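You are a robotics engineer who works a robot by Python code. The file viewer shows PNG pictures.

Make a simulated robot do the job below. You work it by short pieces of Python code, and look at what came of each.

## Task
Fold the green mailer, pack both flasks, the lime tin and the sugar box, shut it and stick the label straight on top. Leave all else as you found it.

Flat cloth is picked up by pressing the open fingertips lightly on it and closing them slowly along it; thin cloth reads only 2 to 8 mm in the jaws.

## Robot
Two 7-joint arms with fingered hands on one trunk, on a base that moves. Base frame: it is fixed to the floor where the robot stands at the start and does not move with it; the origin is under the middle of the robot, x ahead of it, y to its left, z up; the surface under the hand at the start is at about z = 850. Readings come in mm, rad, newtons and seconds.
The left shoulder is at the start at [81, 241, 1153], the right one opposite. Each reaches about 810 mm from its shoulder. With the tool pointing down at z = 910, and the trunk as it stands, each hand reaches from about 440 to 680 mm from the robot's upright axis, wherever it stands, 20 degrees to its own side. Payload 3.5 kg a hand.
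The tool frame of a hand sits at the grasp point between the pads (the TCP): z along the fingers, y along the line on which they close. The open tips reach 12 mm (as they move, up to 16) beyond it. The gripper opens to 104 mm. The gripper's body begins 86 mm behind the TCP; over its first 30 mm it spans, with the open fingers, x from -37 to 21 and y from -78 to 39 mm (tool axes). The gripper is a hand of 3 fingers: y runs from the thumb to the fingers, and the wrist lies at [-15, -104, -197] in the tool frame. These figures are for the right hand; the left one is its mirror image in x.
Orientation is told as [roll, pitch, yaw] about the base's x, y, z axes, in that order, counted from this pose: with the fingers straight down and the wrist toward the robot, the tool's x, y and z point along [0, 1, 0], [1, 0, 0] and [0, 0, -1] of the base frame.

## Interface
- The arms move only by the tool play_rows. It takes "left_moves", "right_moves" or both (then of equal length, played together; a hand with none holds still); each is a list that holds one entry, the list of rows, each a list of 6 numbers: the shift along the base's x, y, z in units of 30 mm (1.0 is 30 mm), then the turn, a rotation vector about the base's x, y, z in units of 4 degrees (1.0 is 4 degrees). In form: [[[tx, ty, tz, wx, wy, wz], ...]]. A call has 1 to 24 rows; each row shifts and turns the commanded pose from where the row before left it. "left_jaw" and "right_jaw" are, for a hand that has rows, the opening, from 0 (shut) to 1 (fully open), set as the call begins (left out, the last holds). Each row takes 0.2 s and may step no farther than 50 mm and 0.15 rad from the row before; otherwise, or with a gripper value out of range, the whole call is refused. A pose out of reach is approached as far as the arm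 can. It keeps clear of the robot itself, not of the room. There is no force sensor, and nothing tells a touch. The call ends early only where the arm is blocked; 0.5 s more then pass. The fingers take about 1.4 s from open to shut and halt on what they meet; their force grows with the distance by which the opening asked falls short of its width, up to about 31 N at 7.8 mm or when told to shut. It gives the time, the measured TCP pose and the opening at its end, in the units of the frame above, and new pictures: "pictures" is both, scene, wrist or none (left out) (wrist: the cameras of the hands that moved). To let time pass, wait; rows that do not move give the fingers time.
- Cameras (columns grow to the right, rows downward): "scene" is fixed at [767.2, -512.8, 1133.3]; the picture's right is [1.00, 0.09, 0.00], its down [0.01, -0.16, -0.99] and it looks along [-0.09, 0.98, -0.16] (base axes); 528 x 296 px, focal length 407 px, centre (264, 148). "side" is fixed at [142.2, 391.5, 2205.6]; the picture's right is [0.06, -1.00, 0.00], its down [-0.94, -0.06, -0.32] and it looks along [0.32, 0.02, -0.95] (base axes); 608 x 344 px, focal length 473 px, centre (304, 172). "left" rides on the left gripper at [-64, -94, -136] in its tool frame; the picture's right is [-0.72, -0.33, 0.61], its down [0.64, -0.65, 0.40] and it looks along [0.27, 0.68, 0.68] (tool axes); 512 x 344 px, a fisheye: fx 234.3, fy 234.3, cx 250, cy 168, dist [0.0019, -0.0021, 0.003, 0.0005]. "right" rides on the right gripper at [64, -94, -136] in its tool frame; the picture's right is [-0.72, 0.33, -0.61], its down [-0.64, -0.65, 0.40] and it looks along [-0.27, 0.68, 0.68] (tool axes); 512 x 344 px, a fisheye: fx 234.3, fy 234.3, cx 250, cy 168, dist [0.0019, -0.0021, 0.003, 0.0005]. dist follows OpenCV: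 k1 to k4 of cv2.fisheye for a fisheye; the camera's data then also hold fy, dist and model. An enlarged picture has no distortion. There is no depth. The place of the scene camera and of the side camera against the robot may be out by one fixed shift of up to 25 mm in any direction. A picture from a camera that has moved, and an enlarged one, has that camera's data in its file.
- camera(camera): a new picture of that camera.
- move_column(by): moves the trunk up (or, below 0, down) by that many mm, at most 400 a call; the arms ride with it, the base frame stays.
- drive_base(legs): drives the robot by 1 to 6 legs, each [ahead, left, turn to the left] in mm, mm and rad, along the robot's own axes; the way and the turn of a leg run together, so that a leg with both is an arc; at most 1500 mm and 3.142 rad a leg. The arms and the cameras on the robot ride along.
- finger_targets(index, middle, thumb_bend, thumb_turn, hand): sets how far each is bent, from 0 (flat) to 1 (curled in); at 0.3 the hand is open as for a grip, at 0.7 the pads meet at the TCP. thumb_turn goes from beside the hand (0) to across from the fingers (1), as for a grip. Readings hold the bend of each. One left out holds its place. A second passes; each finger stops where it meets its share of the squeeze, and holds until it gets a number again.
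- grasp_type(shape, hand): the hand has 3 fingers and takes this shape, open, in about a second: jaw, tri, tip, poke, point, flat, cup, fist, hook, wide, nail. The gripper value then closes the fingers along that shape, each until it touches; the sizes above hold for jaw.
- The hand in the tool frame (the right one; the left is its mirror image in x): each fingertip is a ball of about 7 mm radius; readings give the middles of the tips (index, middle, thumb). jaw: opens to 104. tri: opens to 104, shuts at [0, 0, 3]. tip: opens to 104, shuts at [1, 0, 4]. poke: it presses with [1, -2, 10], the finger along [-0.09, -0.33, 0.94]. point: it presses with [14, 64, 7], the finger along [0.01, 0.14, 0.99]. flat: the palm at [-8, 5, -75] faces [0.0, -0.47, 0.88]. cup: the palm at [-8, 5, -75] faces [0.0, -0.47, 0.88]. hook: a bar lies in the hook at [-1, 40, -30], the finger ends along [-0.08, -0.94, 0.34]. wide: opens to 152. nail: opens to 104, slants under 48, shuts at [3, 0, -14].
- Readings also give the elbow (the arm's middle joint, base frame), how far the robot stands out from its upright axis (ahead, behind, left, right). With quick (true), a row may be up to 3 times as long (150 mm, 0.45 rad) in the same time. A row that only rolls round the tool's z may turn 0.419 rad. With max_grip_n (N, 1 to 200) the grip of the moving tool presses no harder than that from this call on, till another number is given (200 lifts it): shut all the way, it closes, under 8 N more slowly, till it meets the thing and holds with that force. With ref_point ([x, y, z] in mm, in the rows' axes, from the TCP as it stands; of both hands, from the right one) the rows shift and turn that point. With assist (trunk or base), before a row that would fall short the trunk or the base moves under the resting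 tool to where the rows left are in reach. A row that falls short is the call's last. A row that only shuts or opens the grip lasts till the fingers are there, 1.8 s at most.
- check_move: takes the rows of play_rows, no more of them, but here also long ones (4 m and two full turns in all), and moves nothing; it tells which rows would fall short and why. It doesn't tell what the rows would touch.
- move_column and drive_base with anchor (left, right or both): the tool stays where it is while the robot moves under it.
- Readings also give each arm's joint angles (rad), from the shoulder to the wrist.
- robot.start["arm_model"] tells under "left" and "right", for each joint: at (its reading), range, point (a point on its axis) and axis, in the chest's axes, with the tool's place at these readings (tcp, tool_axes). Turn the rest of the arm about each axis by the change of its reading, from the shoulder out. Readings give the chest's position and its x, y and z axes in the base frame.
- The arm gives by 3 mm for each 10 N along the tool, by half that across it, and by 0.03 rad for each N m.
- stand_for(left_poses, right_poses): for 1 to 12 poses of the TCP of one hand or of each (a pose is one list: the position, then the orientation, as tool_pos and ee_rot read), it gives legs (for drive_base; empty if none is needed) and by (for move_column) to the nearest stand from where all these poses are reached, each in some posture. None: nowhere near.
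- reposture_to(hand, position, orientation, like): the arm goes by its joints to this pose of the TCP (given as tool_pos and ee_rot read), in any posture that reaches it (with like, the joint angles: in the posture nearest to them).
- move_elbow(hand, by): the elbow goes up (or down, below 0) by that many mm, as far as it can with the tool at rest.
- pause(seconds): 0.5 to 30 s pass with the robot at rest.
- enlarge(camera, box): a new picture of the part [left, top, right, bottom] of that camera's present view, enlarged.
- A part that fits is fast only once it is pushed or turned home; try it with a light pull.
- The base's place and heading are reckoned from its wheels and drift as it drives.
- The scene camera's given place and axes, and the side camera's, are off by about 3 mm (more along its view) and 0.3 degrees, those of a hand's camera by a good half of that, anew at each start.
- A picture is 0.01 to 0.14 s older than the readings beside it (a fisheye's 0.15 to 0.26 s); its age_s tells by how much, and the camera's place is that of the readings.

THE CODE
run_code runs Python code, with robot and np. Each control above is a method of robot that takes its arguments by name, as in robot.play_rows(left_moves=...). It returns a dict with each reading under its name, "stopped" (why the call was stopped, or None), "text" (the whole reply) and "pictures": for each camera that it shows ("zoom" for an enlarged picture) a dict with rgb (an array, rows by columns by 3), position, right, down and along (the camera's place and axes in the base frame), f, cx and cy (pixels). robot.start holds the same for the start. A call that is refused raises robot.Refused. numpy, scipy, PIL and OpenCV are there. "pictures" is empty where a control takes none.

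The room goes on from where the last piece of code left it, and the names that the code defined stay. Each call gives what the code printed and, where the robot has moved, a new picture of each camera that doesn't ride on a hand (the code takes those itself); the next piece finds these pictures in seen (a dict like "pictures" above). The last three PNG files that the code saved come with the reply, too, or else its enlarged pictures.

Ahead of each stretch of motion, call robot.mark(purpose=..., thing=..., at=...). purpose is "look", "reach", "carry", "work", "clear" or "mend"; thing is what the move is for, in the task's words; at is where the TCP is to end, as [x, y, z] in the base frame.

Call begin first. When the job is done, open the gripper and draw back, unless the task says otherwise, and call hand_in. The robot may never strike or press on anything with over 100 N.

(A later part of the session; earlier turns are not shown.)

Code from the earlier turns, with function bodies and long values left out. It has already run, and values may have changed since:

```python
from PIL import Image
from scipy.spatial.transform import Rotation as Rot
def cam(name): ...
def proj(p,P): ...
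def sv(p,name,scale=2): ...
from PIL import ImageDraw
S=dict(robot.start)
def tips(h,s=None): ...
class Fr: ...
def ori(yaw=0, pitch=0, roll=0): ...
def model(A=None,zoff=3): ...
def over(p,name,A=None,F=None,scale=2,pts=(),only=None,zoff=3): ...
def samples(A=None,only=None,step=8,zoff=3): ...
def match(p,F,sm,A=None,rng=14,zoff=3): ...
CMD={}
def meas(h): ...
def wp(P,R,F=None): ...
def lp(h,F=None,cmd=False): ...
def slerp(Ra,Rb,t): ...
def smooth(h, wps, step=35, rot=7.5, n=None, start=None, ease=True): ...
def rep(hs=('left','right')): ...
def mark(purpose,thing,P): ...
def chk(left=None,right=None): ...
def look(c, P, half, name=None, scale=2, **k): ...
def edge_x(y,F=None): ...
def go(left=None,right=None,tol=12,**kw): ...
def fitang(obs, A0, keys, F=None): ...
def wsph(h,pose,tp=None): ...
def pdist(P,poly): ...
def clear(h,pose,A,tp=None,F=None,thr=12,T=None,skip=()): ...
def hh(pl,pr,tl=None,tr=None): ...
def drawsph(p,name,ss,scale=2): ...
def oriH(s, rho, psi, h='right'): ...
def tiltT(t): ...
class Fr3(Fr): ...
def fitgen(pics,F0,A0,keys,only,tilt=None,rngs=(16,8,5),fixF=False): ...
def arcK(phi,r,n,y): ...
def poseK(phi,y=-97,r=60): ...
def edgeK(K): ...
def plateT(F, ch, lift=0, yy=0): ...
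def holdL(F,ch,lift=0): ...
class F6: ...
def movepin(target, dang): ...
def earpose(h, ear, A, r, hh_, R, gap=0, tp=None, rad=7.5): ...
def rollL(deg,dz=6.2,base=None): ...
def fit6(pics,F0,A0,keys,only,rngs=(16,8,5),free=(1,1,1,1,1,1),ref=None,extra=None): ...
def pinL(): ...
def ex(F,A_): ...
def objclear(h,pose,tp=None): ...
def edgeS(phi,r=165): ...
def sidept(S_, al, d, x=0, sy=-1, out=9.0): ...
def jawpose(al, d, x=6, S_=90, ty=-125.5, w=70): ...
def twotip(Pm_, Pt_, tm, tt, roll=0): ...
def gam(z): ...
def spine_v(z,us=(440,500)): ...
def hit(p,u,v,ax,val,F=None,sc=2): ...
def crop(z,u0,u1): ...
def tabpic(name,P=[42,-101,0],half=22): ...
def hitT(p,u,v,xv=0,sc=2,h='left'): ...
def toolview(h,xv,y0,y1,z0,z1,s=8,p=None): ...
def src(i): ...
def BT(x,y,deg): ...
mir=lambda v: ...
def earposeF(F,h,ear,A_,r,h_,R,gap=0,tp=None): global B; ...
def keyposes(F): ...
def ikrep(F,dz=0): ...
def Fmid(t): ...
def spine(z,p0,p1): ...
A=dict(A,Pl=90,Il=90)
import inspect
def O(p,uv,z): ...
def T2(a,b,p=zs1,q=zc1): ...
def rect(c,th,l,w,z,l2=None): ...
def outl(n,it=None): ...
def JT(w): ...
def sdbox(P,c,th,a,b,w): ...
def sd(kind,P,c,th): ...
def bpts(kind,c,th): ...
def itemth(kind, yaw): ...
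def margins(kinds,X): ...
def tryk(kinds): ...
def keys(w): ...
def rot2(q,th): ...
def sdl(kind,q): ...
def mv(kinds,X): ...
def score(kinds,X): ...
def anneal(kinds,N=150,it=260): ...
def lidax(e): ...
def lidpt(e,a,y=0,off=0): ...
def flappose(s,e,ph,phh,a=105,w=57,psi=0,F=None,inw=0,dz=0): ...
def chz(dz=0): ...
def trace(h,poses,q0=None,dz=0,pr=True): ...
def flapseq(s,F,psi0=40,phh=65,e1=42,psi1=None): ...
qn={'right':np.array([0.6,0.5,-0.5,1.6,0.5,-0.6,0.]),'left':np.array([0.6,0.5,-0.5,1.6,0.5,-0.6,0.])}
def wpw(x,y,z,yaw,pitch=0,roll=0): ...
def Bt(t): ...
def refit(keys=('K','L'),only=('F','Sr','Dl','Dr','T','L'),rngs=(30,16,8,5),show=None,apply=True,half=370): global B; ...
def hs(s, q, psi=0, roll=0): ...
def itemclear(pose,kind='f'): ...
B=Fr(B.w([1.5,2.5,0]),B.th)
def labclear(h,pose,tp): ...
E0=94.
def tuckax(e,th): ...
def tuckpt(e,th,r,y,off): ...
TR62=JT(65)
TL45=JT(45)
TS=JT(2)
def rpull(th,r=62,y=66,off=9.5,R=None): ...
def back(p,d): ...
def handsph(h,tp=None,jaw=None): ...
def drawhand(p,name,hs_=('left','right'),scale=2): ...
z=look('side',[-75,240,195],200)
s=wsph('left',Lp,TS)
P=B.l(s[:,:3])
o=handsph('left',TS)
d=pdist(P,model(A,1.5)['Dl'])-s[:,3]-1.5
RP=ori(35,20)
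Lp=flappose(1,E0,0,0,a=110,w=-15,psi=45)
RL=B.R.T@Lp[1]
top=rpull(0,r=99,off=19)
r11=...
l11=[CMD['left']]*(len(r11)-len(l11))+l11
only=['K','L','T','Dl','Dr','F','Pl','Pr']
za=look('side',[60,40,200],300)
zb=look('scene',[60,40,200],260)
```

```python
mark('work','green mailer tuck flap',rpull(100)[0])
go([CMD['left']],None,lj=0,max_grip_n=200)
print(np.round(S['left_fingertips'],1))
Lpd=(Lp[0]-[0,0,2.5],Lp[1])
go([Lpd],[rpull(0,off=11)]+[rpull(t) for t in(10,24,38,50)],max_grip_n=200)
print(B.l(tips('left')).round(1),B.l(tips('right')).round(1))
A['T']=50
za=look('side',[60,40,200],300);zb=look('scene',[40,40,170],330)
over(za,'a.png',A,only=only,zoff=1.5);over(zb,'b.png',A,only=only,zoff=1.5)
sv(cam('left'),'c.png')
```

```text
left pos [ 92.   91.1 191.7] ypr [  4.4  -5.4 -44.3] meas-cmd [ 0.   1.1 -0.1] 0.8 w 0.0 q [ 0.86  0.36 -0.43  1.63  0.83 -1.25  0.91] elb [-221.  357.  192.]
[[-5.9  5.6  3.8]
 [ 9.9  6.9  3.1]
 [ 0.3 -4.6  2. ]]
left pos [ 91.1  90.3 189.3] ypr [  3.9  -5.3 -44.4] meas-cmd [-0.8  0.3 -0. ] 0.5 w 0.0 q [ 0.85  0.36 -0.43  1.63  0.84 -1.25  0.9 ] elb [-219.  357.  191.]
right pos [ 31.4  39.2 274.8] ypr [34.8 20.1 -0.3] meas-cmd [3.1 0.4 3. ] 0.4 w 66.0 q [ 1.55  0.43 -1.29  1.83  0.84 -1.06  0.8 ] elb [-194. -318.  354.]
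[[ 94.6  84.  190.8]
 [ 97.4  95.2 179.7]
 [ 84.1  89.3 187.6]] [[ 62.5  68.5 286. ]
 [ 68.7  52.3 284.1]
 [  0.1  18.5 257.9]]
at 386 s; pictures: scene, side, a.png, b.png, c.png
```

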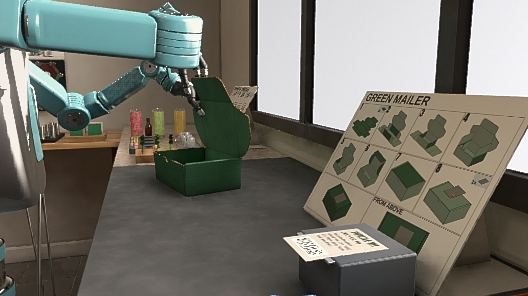

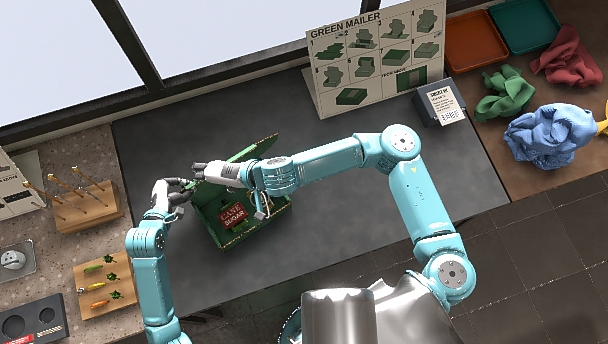

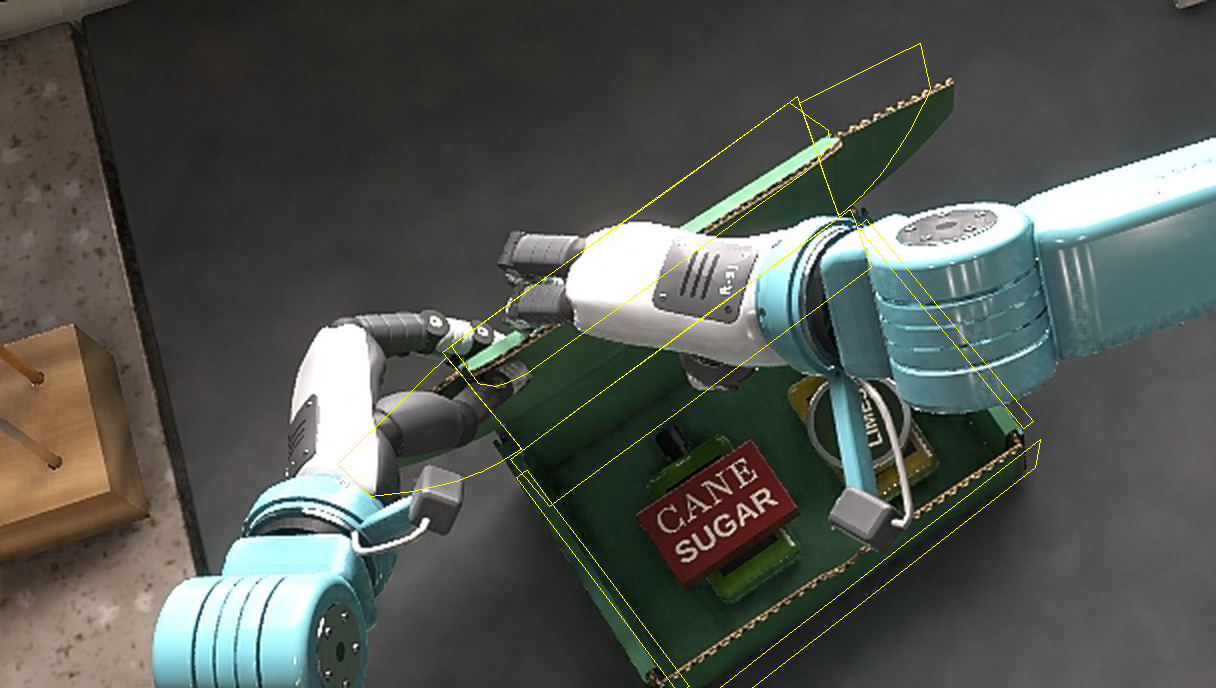

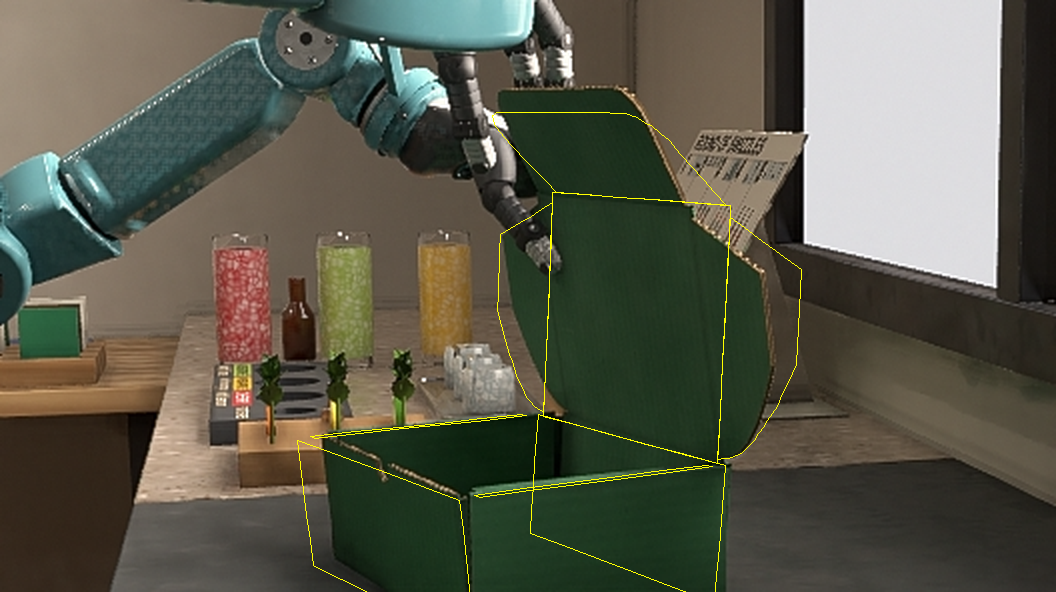

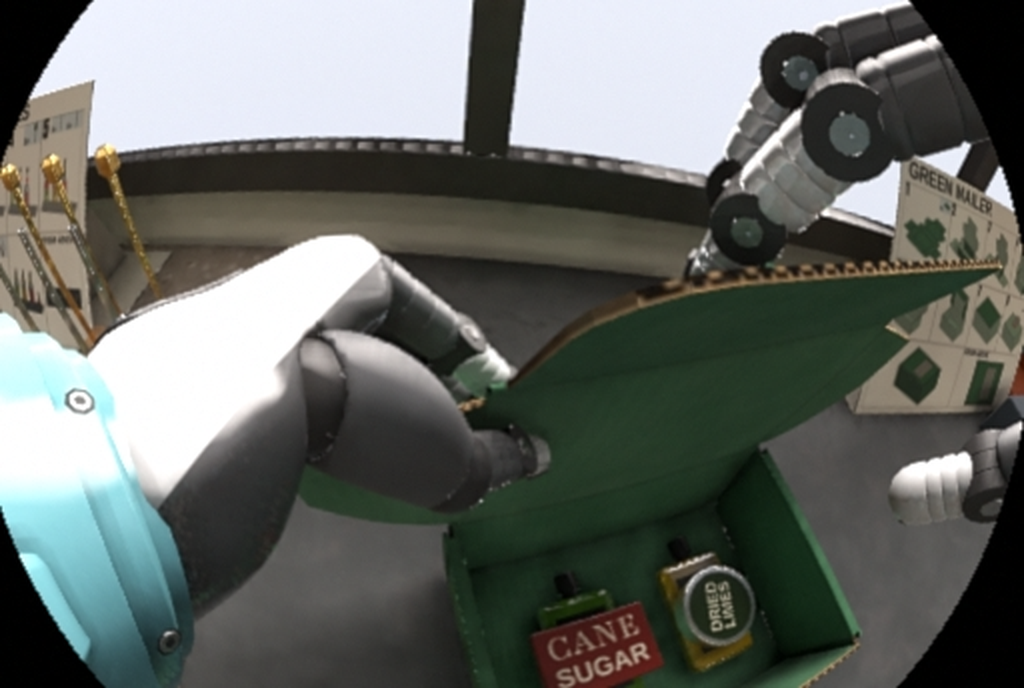

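```python
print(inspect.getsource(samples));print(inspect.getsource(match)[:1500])
Bpre=B
B=Fr(B.w([12,3,0]),B.th-np.radians(4));A.update(L=14,T=20)
ps=[look('side',[20,0,110],370),look('scene',[0,0,50],170),look('scene',[70,0,200],260)]
F1,A1=fit6(ps,F6(B.o,B.R),A,['K','L','T','Dl','Dr'],['F','Sr','Dl','Dr','T','L','Pl'],rngs=(24,14,8,5),free=(1,1,0,0,0,1),ref=Bpre)
over(ps[0],'a.png',A1,F1,only=only,zoff=1.5);over(ps[1],'b.png',A1,F1,only=only+['Sr'],zoff=1.5);over(ps[2],'c.png',A1,F1,only=only,zoff=1.5)
```

```text
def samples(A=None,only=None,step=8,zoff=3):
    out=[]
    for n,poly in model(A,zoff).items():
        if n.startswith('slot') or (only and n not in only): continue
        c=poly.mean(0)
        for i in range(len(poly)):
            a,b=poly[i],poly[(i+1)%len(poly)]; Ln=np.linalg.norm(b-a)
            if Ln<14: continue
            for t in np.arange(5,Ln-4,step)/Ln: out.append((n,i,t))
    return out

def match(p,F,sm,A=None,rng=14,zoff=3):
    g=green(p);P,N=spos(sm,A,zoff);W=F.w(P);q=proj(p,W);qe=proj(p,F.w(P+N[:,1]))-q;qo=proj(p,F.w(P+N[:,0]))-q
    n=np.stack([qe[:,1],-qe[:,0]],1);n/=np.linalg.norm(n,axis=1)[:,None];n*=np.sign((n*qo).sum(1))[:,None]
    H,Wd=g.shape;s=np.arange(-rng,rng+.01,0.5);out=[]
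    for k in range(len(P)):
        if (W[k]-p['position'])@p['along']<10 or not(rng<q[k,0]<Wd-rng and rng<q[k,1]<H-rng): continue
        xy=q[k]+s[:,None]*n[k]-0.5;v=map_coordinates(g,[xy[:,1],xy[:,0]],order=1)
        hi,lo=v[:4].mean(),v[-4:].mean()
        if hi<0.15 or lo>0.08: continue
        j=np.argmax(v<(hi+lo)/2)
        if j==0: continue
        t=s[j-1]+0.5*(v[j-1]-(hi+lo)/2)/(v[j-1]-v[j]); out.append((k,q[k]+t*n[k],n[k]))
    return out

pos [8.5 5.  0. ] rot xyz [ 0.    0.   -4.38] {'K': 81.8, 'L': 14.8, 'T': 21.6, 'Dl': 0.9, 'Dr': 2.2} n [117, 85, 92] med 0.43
at 386 s; pictures: a.png, b.png, c.png
```

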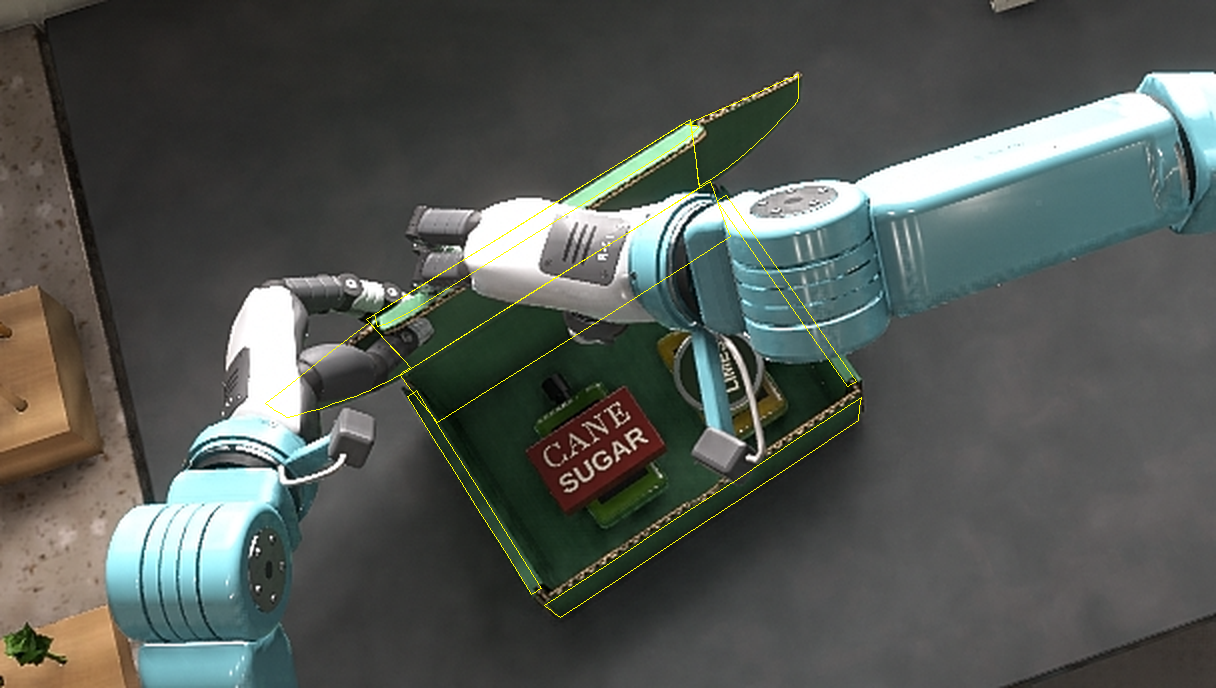

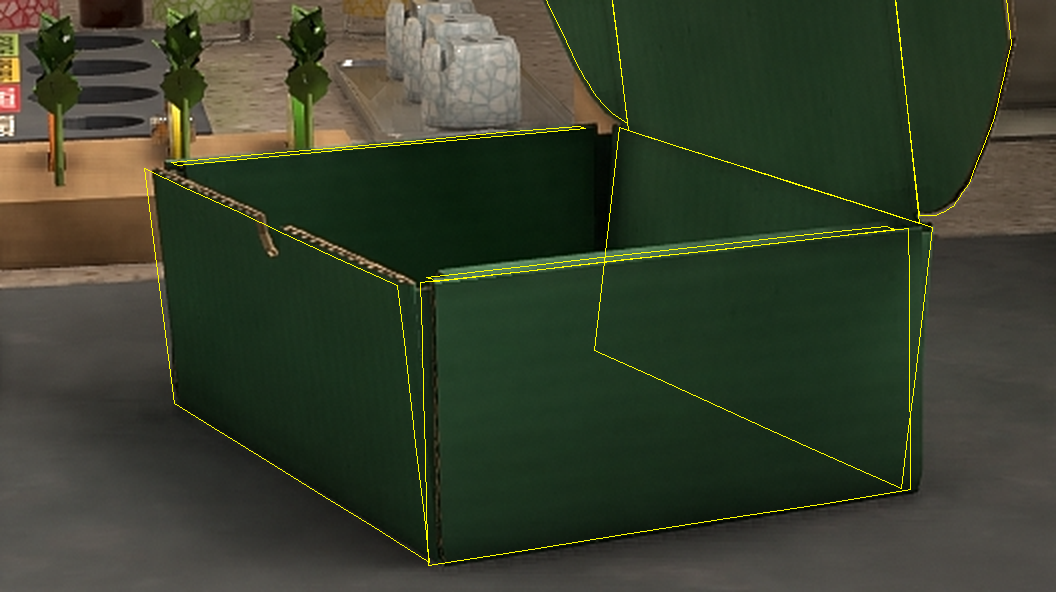

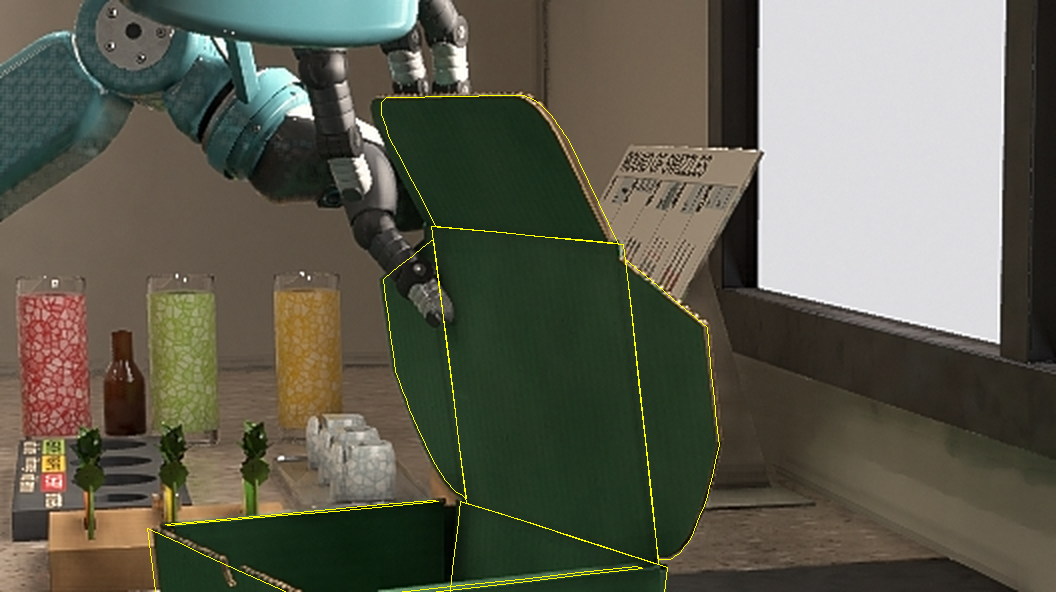

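```python
B=Fr(Bpre.w([12,5.5,0]),F1.th);A.update(K=84.5,L=12.5,T=22);E1=180-A['K']-A['L']
Pc,Rc=lp('right',cmd=True);tipc=Pc+Rc@TR62[0];C=lidpt(E1,149.5,tipc[1]);d=tipc-C
print(C,tipc,np.hypot(d[0],d[2]),np.degrees(np.arctan2(-d[0],d[2])),B.l(tips('right')[0]))
rho0=np.hypot(d[0],d[2]);a0=np.degrees(np.arctan2(-d[0],d[2]))
def arcp(a,rho): return wp(C+rho*np.array([-np.sin(np.radians(a)),0,np.cos(np.radians(a))])-Rc@TR62[0],Rc)
aa=np.linspace(a0,99,8)[1:];r12=[arcp(a,rho0-8*(a-a0)/(99-a0)) for a in aa]
Lpd2=(Lp[0]-[0,0,4.5],Lp[1])
for a,p in zip(aa,r12):
    A2=dict(A,T=a+10-(90-E1));print(round(a),clear('right',p,A2,TR62,thr=8),clear('left',Lpd2,A2,TS,thr=8),hh(Lpd2,p,TS,TR62))
go([Lpd2],r12[:4])
A['T']=aa[3]+9-(90-E1)
ps=[look('side',[20,0,110],370),look('scene',[0,0,50],170),look('scene',[70,0,200],260)]
F1,A1=fit6(ps,F6(B.o,B.R),A,['L','T'],['F','Sr','Dl','Dr','T','L','Pl'],rngs=(24,14,8,5),free=(1,1,0,0,0,1))
over(ps[0],'a.png',A1,F1,only=only,zoff=1.5);over(ps[2],'b.png',A1,F1,only=only,zoff=1.5);sv(cam('left'),'c.png')
```

```text
[ 66.081  63.739 230.486] [ 39.978  63.739 281.138] 56.98287846204796 27.263245076106696 [ 45.522  66.7   286.006]
38 {'T': (1, (6, 39, 4))} {'L': (-3, (0, -8, 3)), 'Dl': (3, (11, 8, 4))} 53
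48 {'T': (0, (6, 39, 4))} {'L': (-3, (0, -8, 3)), 'Dl': (3, (11, 8, 4))} 51
58 {'T': (0, (6, 39, 4))} {'L': (-3, (0, -8, 3)), 'Dl': (3, (11, 8, 4))} 51
68 {'T': (0, (6, 39, 4))} {'L': (-3, (0, -8, 3)), 'Dl': (3, (11, 8, 4))} 47
79 {'T': (0, (6, 39, 4))} {'L': (-3, (0, -8, 3)), 'T': (8, (-1, -26, -45)), 'Dl': (3, (11, 8, 4))} 43
89 {'T': (-2, (-11, 39, 4))} {'L': (-3, (0, -8, 3)), 'T': (5, (0, -24, -34)), 'Dl': (3, (11, 8, 4))} 38
99 {'T': (-4, (-11, 39, 4))} {'L': (-3, (0, -8, 3)), 'T': (3, (0, -24, -34)), 'Dl': (3, (11, 8, 4))} 34
left pos [ 72.   89.1 189.9] ypr [  8.1  -5.  -44.6] meas-cmd [-1.3 -1.2  2.6] 0.6 w 0.6 q [ 0.85  0.36 -0.43  1.63  0.84 -1.24  0.9 ] elb [-257.  333.  191.]
right pos [ -9.5  37.  243. ] ypr [39.6 20.2  0.1] meas-cmd [-0.6  2.6  2.5] 0.3 w 63.8 q [ 1.49  0.46 -1.33  1.94  0.74 -1.07  0.9 ] elb [-187. -350.  339.]
pos [-2.9 -1.   0. ] rot xyz [ 0.   0.  -0.3] {'L': 10.4, 'T': 70.3} n [134, 85, 93] med 0.63
at 388 s; pictures: scene, side, a.png, b.png, c.png
```

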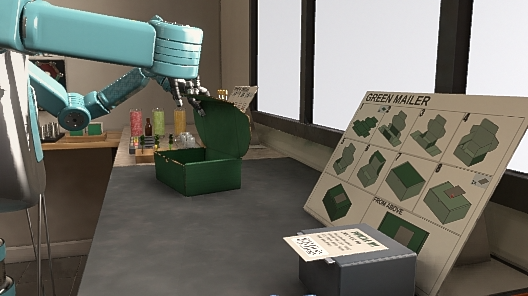

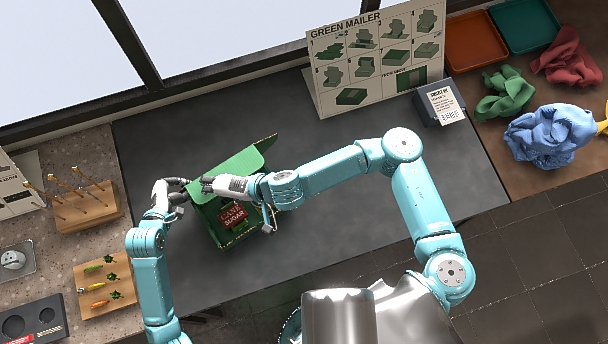

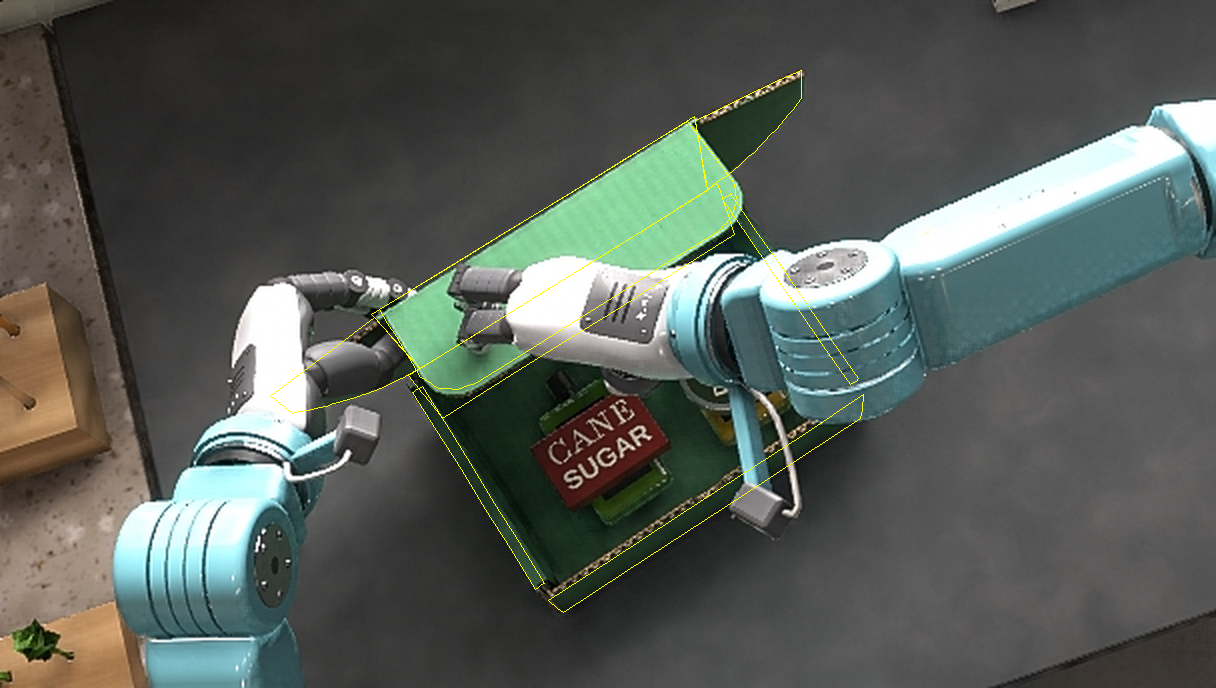

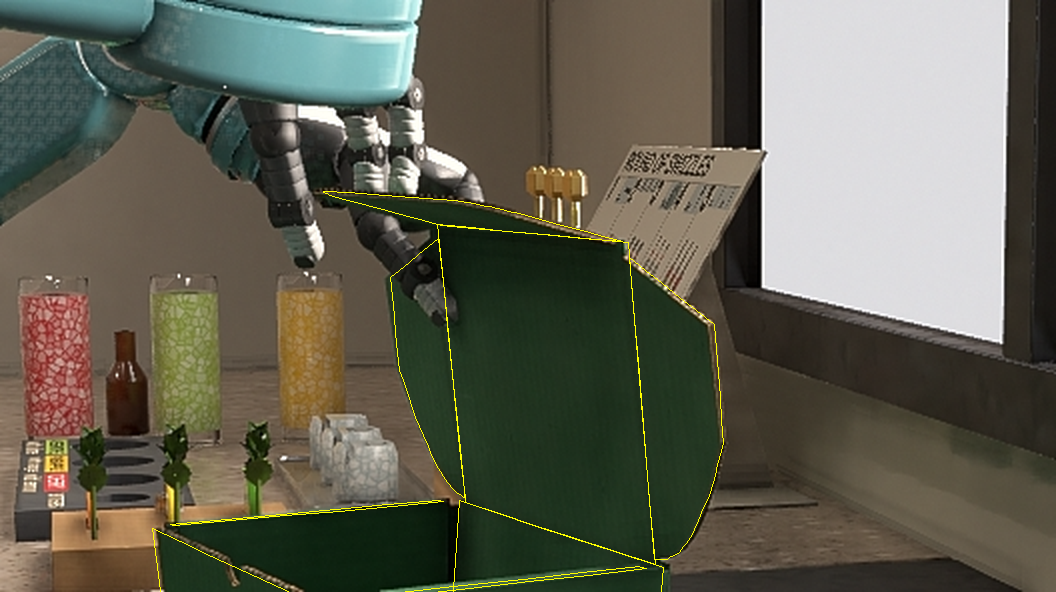

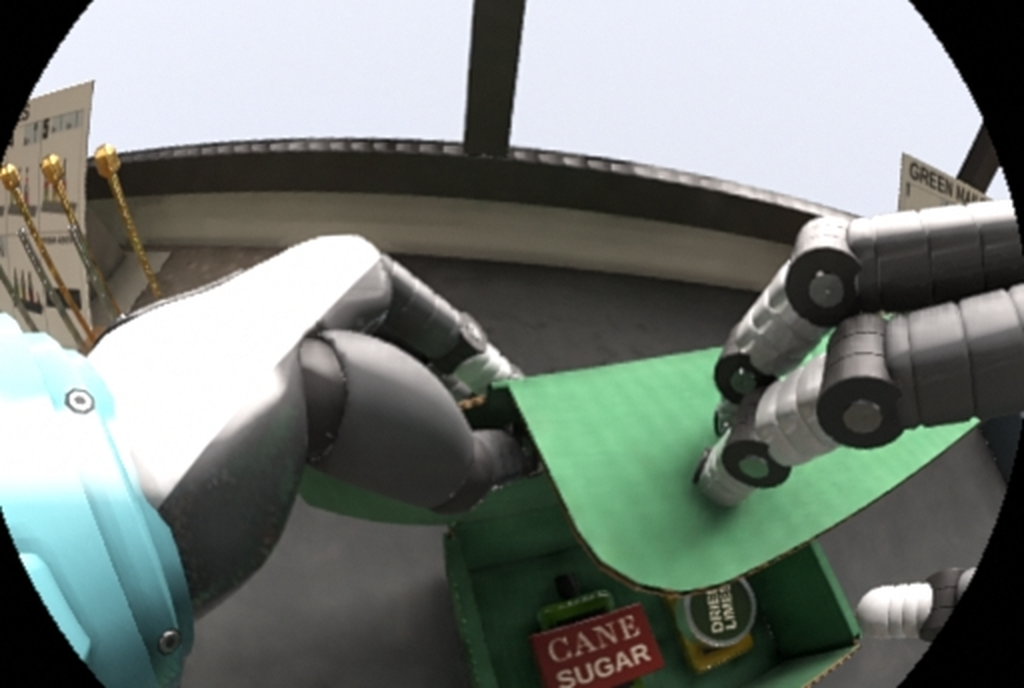

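```python
r13=r12[4:]+[r12[-1]]
go(None,r13)
A['T']=103
ps=[look('side',[20,0,110],370),look('scene',[0,0,50],170),look('scene',[70,0,200],260)]
F1,A1=fit6(ps,F6(B.o,B.R),A,['L','T'],['F','Sr','Dl','Dr','T','L','Pl'],rngs=(14,8,5),free=(1,1,0,0,0,1))
over(ps[0],'a.png',A1,F1,only=only,zoff=1.5);over(ps[2],'b.png',A1,F1,only=only,zoff=1.5);sv(cam('left'),'c.png')
```

```text
right pos [ -9.7  35.2 217.9] ypr [39.3 20.3  0. ] meas-cmd [-1.1  0.8  4.5] 0.3 w 64.9 q [ 1.43  0.46 -1.35  1.94  0.66 -1.04  0.91] elb [-186. -351.  320.]
pos [-3.  -1.3  0. ] rot xyz [ 0.    0.   -0.34] {'L': 9.7, 'T': 105.0} n [141, 85, 108] med 0.76
at 389 s; pictures: scene, side, a.png, b.png, c.png
```

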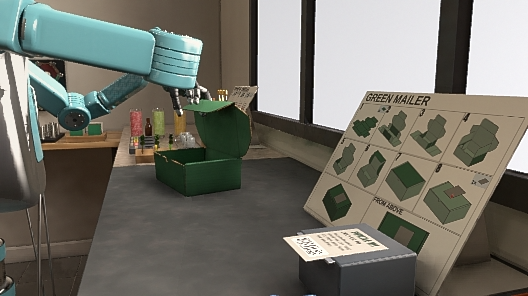

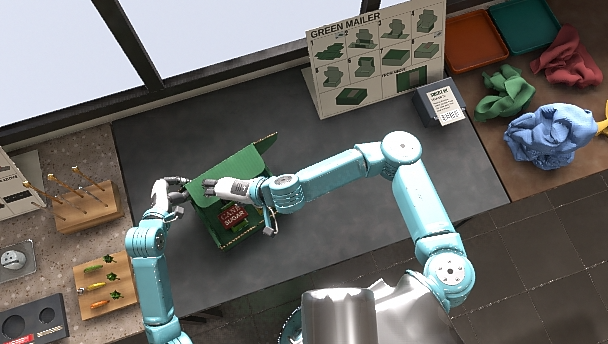

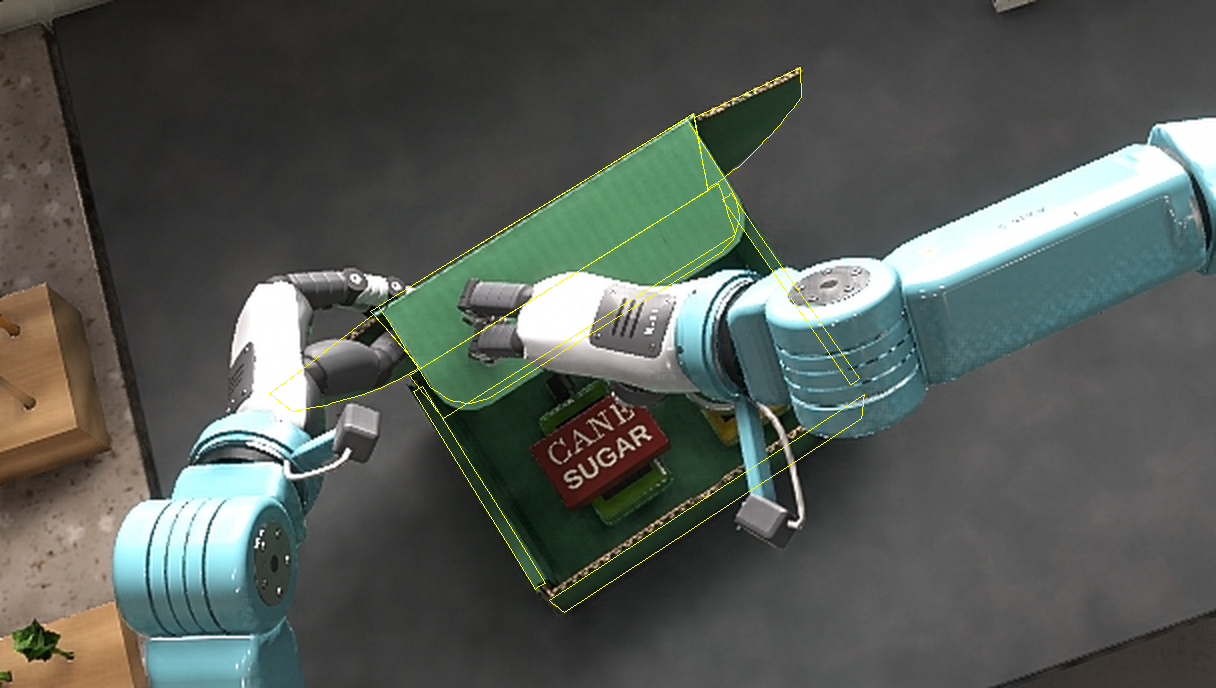

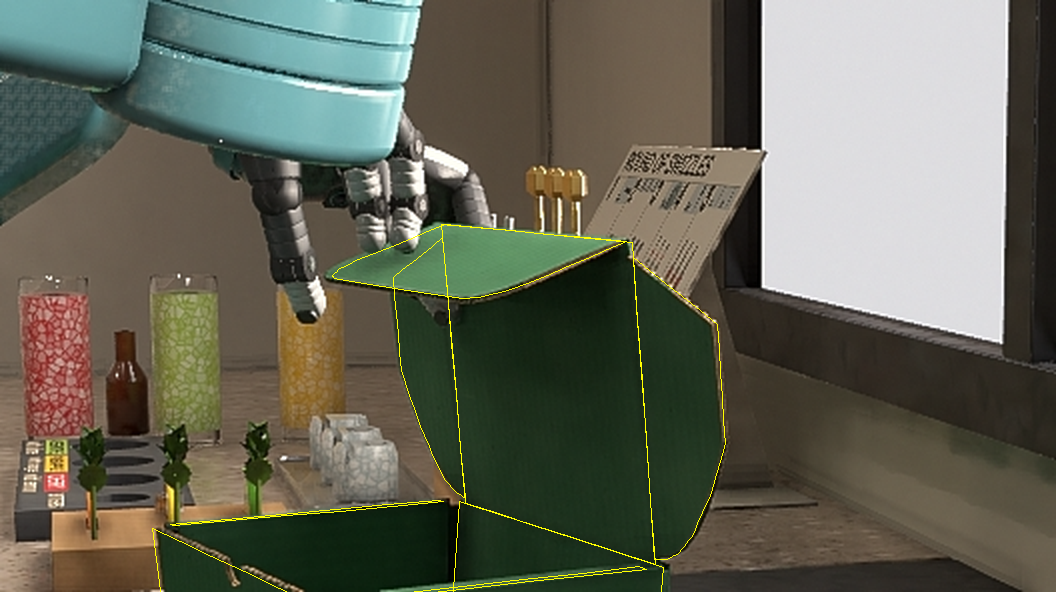

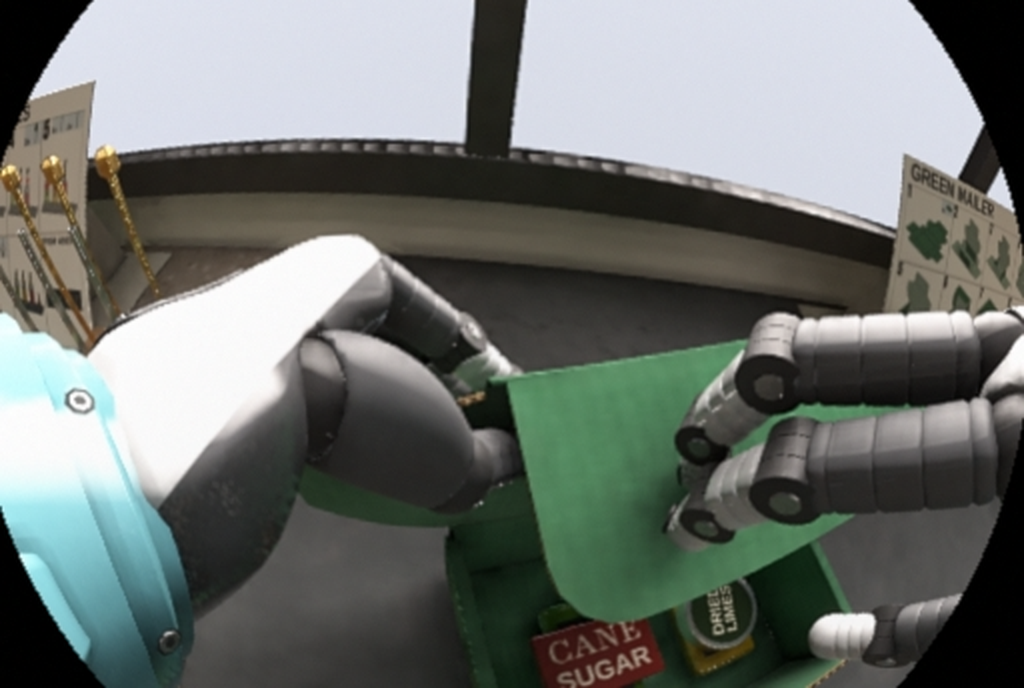

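```python
def Aat(e,ph,T=53): return dict(A,L=180-A['K']-e,Dl=ph,Dr=ph,T=T)
def fp(s,e,ph,q,psi,eh=None,a=108,w=54,inw=0,dz=0):
    P=flappose(s,e,ph,q,a=a,w=w,psi=psi,inw=inw,dz=dz)[0];R=flappose(s,e if eh is None else eh,ph,q,psi=psi)[1];return P,R
def show(ks,psi):
    LL=[];RR=[]
    for e,ph,q,eh in ks:
        pl,pr=fp(1,e,ph,q,psi,eh),fp(-1,e,ph,q,psi,eh);LL.append(pl);RR.append(pr)
        c=clear('right',pr,Aat(e,ph),TS,thr=14)
        s=wsph('right',pr,TS);o=handsph('right',TS);m=o[:,2]<-3;dd=(pdist(B.l(s[m,:3]),model(Aat(e,ph),1.5)['Dr'])-s[m,3]-1.5).min()
        print((e,ph,q,eh),B.l(pr[0]).round(0),'wr',B.l(pr[0]+pr[1]@[-15,-104,-197]).round(0),c,round(dd),'hh',hh(pl,pr,TS,TS))
    for h,p in(('left',LL),('right',RR)): print(h,[(round(a),round(float(c),2),d) for a,b,c,d,_,_ in trace(h,p,qn[h])])
    return LL,RR
for psi,qe in((38,64),(45,62)):
    print(psi,qe)
    LL,RR=show([(91,0,18,91),(90,45,42,90),(90,95,qe,90),(75,94,qe,80),(58,93,qe,69),(42,91,qe,59)],psi)
```

```text
38 64
(91, 0, 18, 91) [  86. -159.  190.] wr [ -62. -283.  302.] {'Dr': (-3, (0, -8, 3))} 5 hh 291
(90, 45, 42, 90) [  46. -143.  190.] wr [-141. -196.  300.] {'Dr': (-1, (0, -8, 3))} 4 hh 219
(90, 95, 64, 90) [  31. -100.  190.] wr [-163.  -79.  300.] {'Dr': (-6, (6, 8, 4))} 0 hh 48
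(75, 94, 64, 80) [   4. -101.  172.] wr [-205.  -80.  247.] {'Dr': (-6, (6, 8, 4))} 1 hh 50
(58, 93, 64, 69) [ -19. -102.  145.] wr [-238.  -81.  178.] {'Dr': (-5, (6, 8, 4))} 1 hh 52
(42, 91, 64, 59) [ -32. -104.  114.] wr [-254.  -83.  108.] {'Dr': (-5, (6, 8, 4)), 'Sr': (13, (-11, 8, 4)), 'Pr': (13, (-11, 8, 4)), 'Ir': (13, (-11, 8, 4))} 1 hh 55
left [(0, 0.66, 1), (0, 0.43, 3), (0, 0.26, 1), (0, 0.37, 1), (0, 0.45, 3), (0, 0.39, 6)]
right [(0, 0.66, 1), (0, 0.41, 3), (0, 0.25, 1), (0, 0.35, 1), (0, 0.45, 1), (0, 0.38, 6)]
45 62
(91, 0, 18, 91) [  86. -159.  190.] wr [ -57. -269.  321.] {'Dr': (-3, (-11, 8, 4))} 5 hh 291
(90, 45, 42, 90) [  46. -143.  190.] wr [-131. -185.  319.] {'Dr': (-1, (0, -8, 3))} 4 hh 194
(90, 95, 62, 90) [  31. -100.  190.] wr [-151.  -79.  319.] {'Dr': (-6, (6, 8, 4))} 0 hh 40
(75, 94, 62, 80) [   4. -101.  172.] wr [-196.  -80.  268.] {'Dr': (-6, (6, 8, 4))} 0 hh 42
(58, 93, 62, 69) [ -19. -102.  145.] wr [-234.  -81.  200.] {'Dr': (-6, (6, 8, 4))} 1 hh 44
(42, 91, 62, 59) [ -32. -104.  114.] wr [-254.  -83.  131.] {'Dr': (-6, (6, 8, 4)), 'Sr': (13, (-11, 8, 4)), 'Pr': (13, (-11, 8, 4)), 'Ir': (13, (-11, 8, 4))} 1 hh 48
left [(0, 0.63, 1), (0, 0.46, 3), (0, 0.3, 1), (0, 0.39, 1), (0, 0.41, 3), (0, 0.54, 3)]
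right [(0, 0.63, 1), (0, 0.44, 3), (0, 0.28, 1), (0, 0.38, 1), (0, 0.41, 3), (0, 0.54, 1)]
at 389 s; pictures: none, as the robot has not moved
```

```python
PSI,QE=42,63
Rg=fp(-1,92,0,18,PSI);Lg=fp(1,92,0,18,PSI);RRg=B.R.T@Rg[1]
print(np.degrees(Rot.from_matrix(RRg@Rc.T).magnitude()))
ret=[arcp(85,51),arcp(66,54),arcp(47,59),arcp(36,72)]
Pe=B.l(ret[-1][0])
r14=ret+smooth('right',[wp([Pe[0]+2,Pe[1]-22,318],slerp(Rc,RRg,0.1)),wp([22,-110,318],slerp(Rc,RRg,0.55)),wp([62,-198,262],slerp(Rc,RRg,0.92)),wp(B.l(Rg[0])+[-4,-28,26],RRg),Rg],step=32,rot=7.6,start=ret[-1])
l14=smooth('left',[wp(B.l(Lg[0])+[-4,-45,0],B.R.T@slerp(Lp[1],Lg[1],0.4)),Lg],step=16)
k=7;l14=[CMD['left']]*(k+3)+l14;l14+=[l14[-1]]*(len(r14)-len(l14))
for i,(pl,p) in enumerate(zip(l14,r14)):
    Ai=Aat(85 if i<k+2 else 92,0,max(50,[93,74,55][i]) if i<3 else 50)
    print(i,B.l(p[0]).round(0),clear('right',p,Ai,TR62,thr=14),B.l(pl[0]).round(0),clear('left',pl,Ai,TL45,thr=12) if i>k+1 else '',hh(pl,p,TL45,TR62))
print(chk(l14,r14))
```

```text
70.03450895074472
0 [-11.  34. 226.] {'T': (1, (-11, 39, 4))} [ 73.  90. 187.]  34
1 [-10.  34. 243.] {'T': (1, (6, 39, 4))} [ 73.  90. 187.]  43
2 [ -3.  34. 261.] {'T': (1, (6, 39, 4))} [ 73.  90. 187.]  50
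3 [ -3.  34. 279.] {'T': (11, (6, 39, 4))} [ 73.  90. 187.]  48
4 [ -2.  26. 303.] {} [ 73.  90. 187.]  60
5 [ -0.  10. 318.] {} [ 73.  90. 187.]  79
6 [  3. -13. 318.] {} [ 73.  90. 187.]  106
7 [  7. -41. 318.] {} [ 73.  90. 187.]  137
8 [ 12. -71. 318.] {} [ 73.  90. 187.]  171
9 [ 19. -99. 318.] {} [ 73.  90. 187.] {'L': (5, (11, 29, 4)), 'Dl': (7, (11, 29, 4))} 204
10 [  27. -124.  316.] {} [ 78.  99. 189.] {'L': (10, (11, 29, 4)), 'Dl': (10, (11, 29, 4))} 233
11 [  38. -153.  305.] {} [ 83. 112. 190.] {} 263
12 [  50. -179.  288.] {} [ 87. 125. 190.] {} 288
13 [  60. -196.  268.] {} [ 89. 138. 190.] {} 307
14 [  70. -198.  246.] {} [ 89. 152. 190.] {} 315
15 [  83. -188.  219.] {} [ 88. 159. 190.] {} 306
16 [  88. -171.  198.] {} [ 88. 159. 190.] {} 286
17 [  88. -159.  190.] {} [ 88. 159. 190.] {} 275
every row is in reach
at 389 s; pictures: scene, side
```

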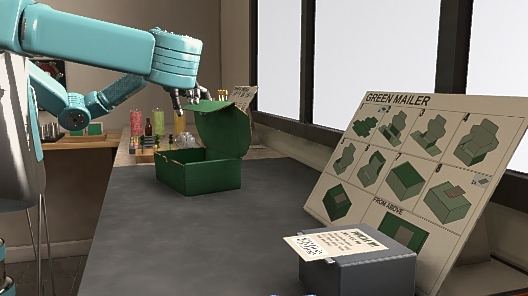

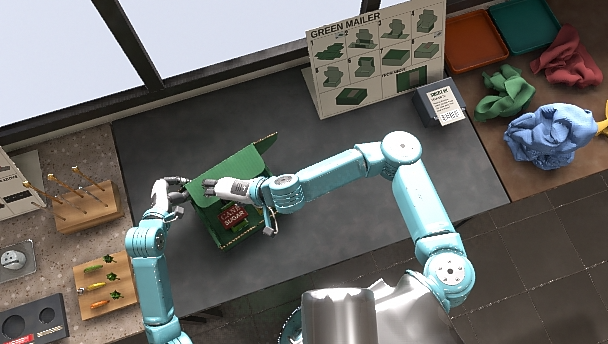

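```python
mark('clear','green mailer tuck flap',r14[6][0])
go(None,r14[:7])
A['T']=53
def fitall(keys=('L','T'),rngs=(20,12,7,5),apply=True,names=('a.png','b.png'),on=('F','Sr','Dl','Dr','T','L','Pl'),zs=170):
    global B
    ps=[look('side',[20,0,110],370),look('scene',[0,0,50],170),look('scene',[30,0,zs],280)]
    B_=Fr(B.w([-2.5,-1.5,0]),B.th)
    F1,A1=fit6(ps,F6(B_.o,B_.R),A,list(keys),list(on),rngs=rngs,free=(1,1,0,0,0,1),ref=B_)
    Fb=Fr([F1.o[0],F1.o[1],849.],F1.th);Fb=Fr(Fb.w([2.5,1.5,0]),Fb.th)
    if 'L' in keys: A1['L']+=0.7
    if apply: B=Fb;A.update(A1)
    if names: over(ps[0],names[0],A1,Fb,only=only,zoff=1.5);over(ps[2],names[1],A1,Fb,only=only+['Sr'],zoff=1.5)
    return ps
ps=fitall()
```

```text
right pos [  6.4 -13.3 318.5] ypr [29.6 19.5 11.5] meas-cmd [ 3.8 -0.1  0.5] 0.6 w 64.7 q [ 1.55  0.57 -1.16  1.94  0.95 -1.15  0.98] elb [-196. -382.  366.]
pos [-0.8  1.   0. ] rot xyz [ 0.    0.   -0.02] {'L': 8.2, 'T': 53.3} n [134, 83, 100] med 0.54
at 391 s; pictures: scene, side, a.png, b.png
```

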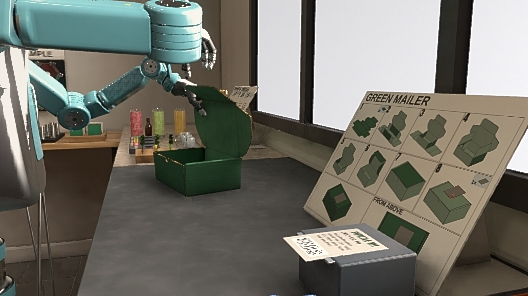

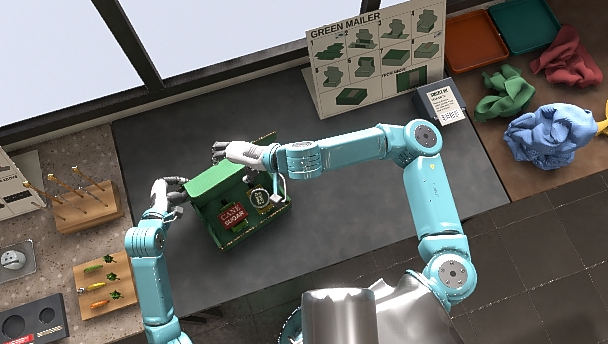

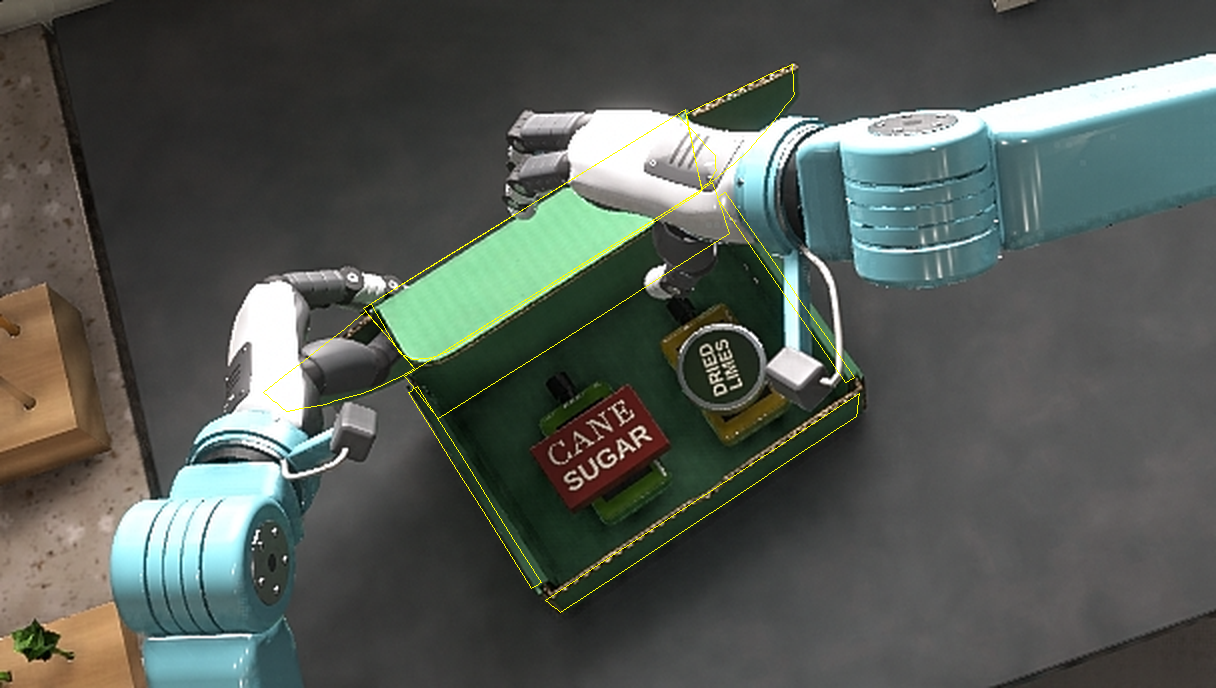

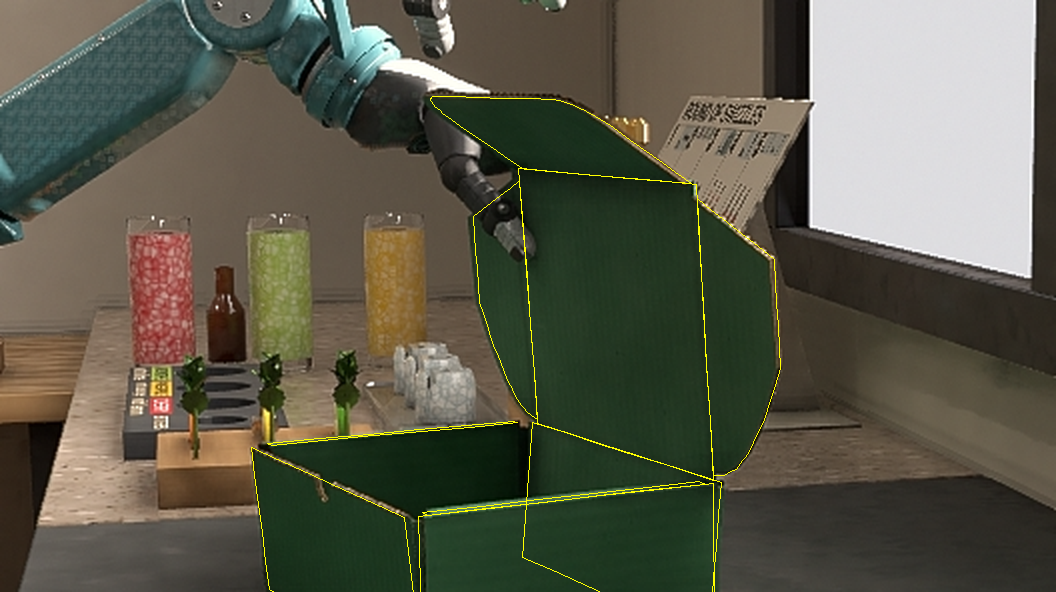

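```python
mark('reach','green mailer dust flaps',r14[-1][0])
go(l14[7:],r14[7:],lj=0.32)
A['L']=4
ps=fitall(keys=('L','T','Dl','Dr'),names=None)
pts=np.r_[tips('left'),tips('right')]
over(ps[0],'a.png',A,only=only,zoff=1.5,pts=pts);over(ps[2],'b.png',A,only=only+['Sr'],zoff=1.5,pts=pts);over(cam('right'),'c.png',A,only=only,zoff=1.5)
print(B.l(pts).round(1));rep()
```

```text
left pos [ 90.  160.1 191.2] ypr [ 20.2  -2.8 -46.9] meas-cmd [1.1 2.1 1.2] 0.4 w 48.8 q [ 0.75  0.44 -0.33  1.71  0.71 -1.19  1.04] elb [-286.  358.  182.]
right pos [  90.4 -159.4  188.3] ypr [-19.6  -2.8  47.4] meas-cmd [ 1.4  0.5 -1.7] 0.5 w 64.7 q [ 1.13  0.85 -1.05  1.73  0.88 -0.78  1.52] elb [-269. -452.  286.]
pos [-0.  -0.8  0. ] rot xyz [0.   0.   0.28] {'L': -0.4, 'T': 61.7, 'Dl': -0.3, 'Dr': 0.8} n [179, 82, 75] med 0.62 
[[ 121.5  162.9  192.4]
 [ 118.5  174.5  179.7]
 [  59.9  147.3  190.6]
 [ 129.5 -164.5  188.9]
 [ 124.4 -174.6  176.6]
 [  51.7 -144.6  188.2]]
left pos [ 90.8 160.5 191.2] ypr [ 19.9  -2.8 -46.9] meas-cmd [1.1 2.1 1.2] 0.4 w 48.8 q [ 0.75  0.44 -0.33  1.71  0.71 -1.19  1.04] elb [-284.  360.  182.]
right pos [  89.7 -159.1  188.3] ypr [-19.8  -2.8  47.4] meas-cmd [ 1.4  0.5 -1.7] 0.5 w 64.7 q [ 1.13  0.85 -1.05  1.73  0.88 -0.78  1.52] elb [-272. -450.  286.]
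at 393 s; pictures: scene, side, a.png, b.png, c.png
```

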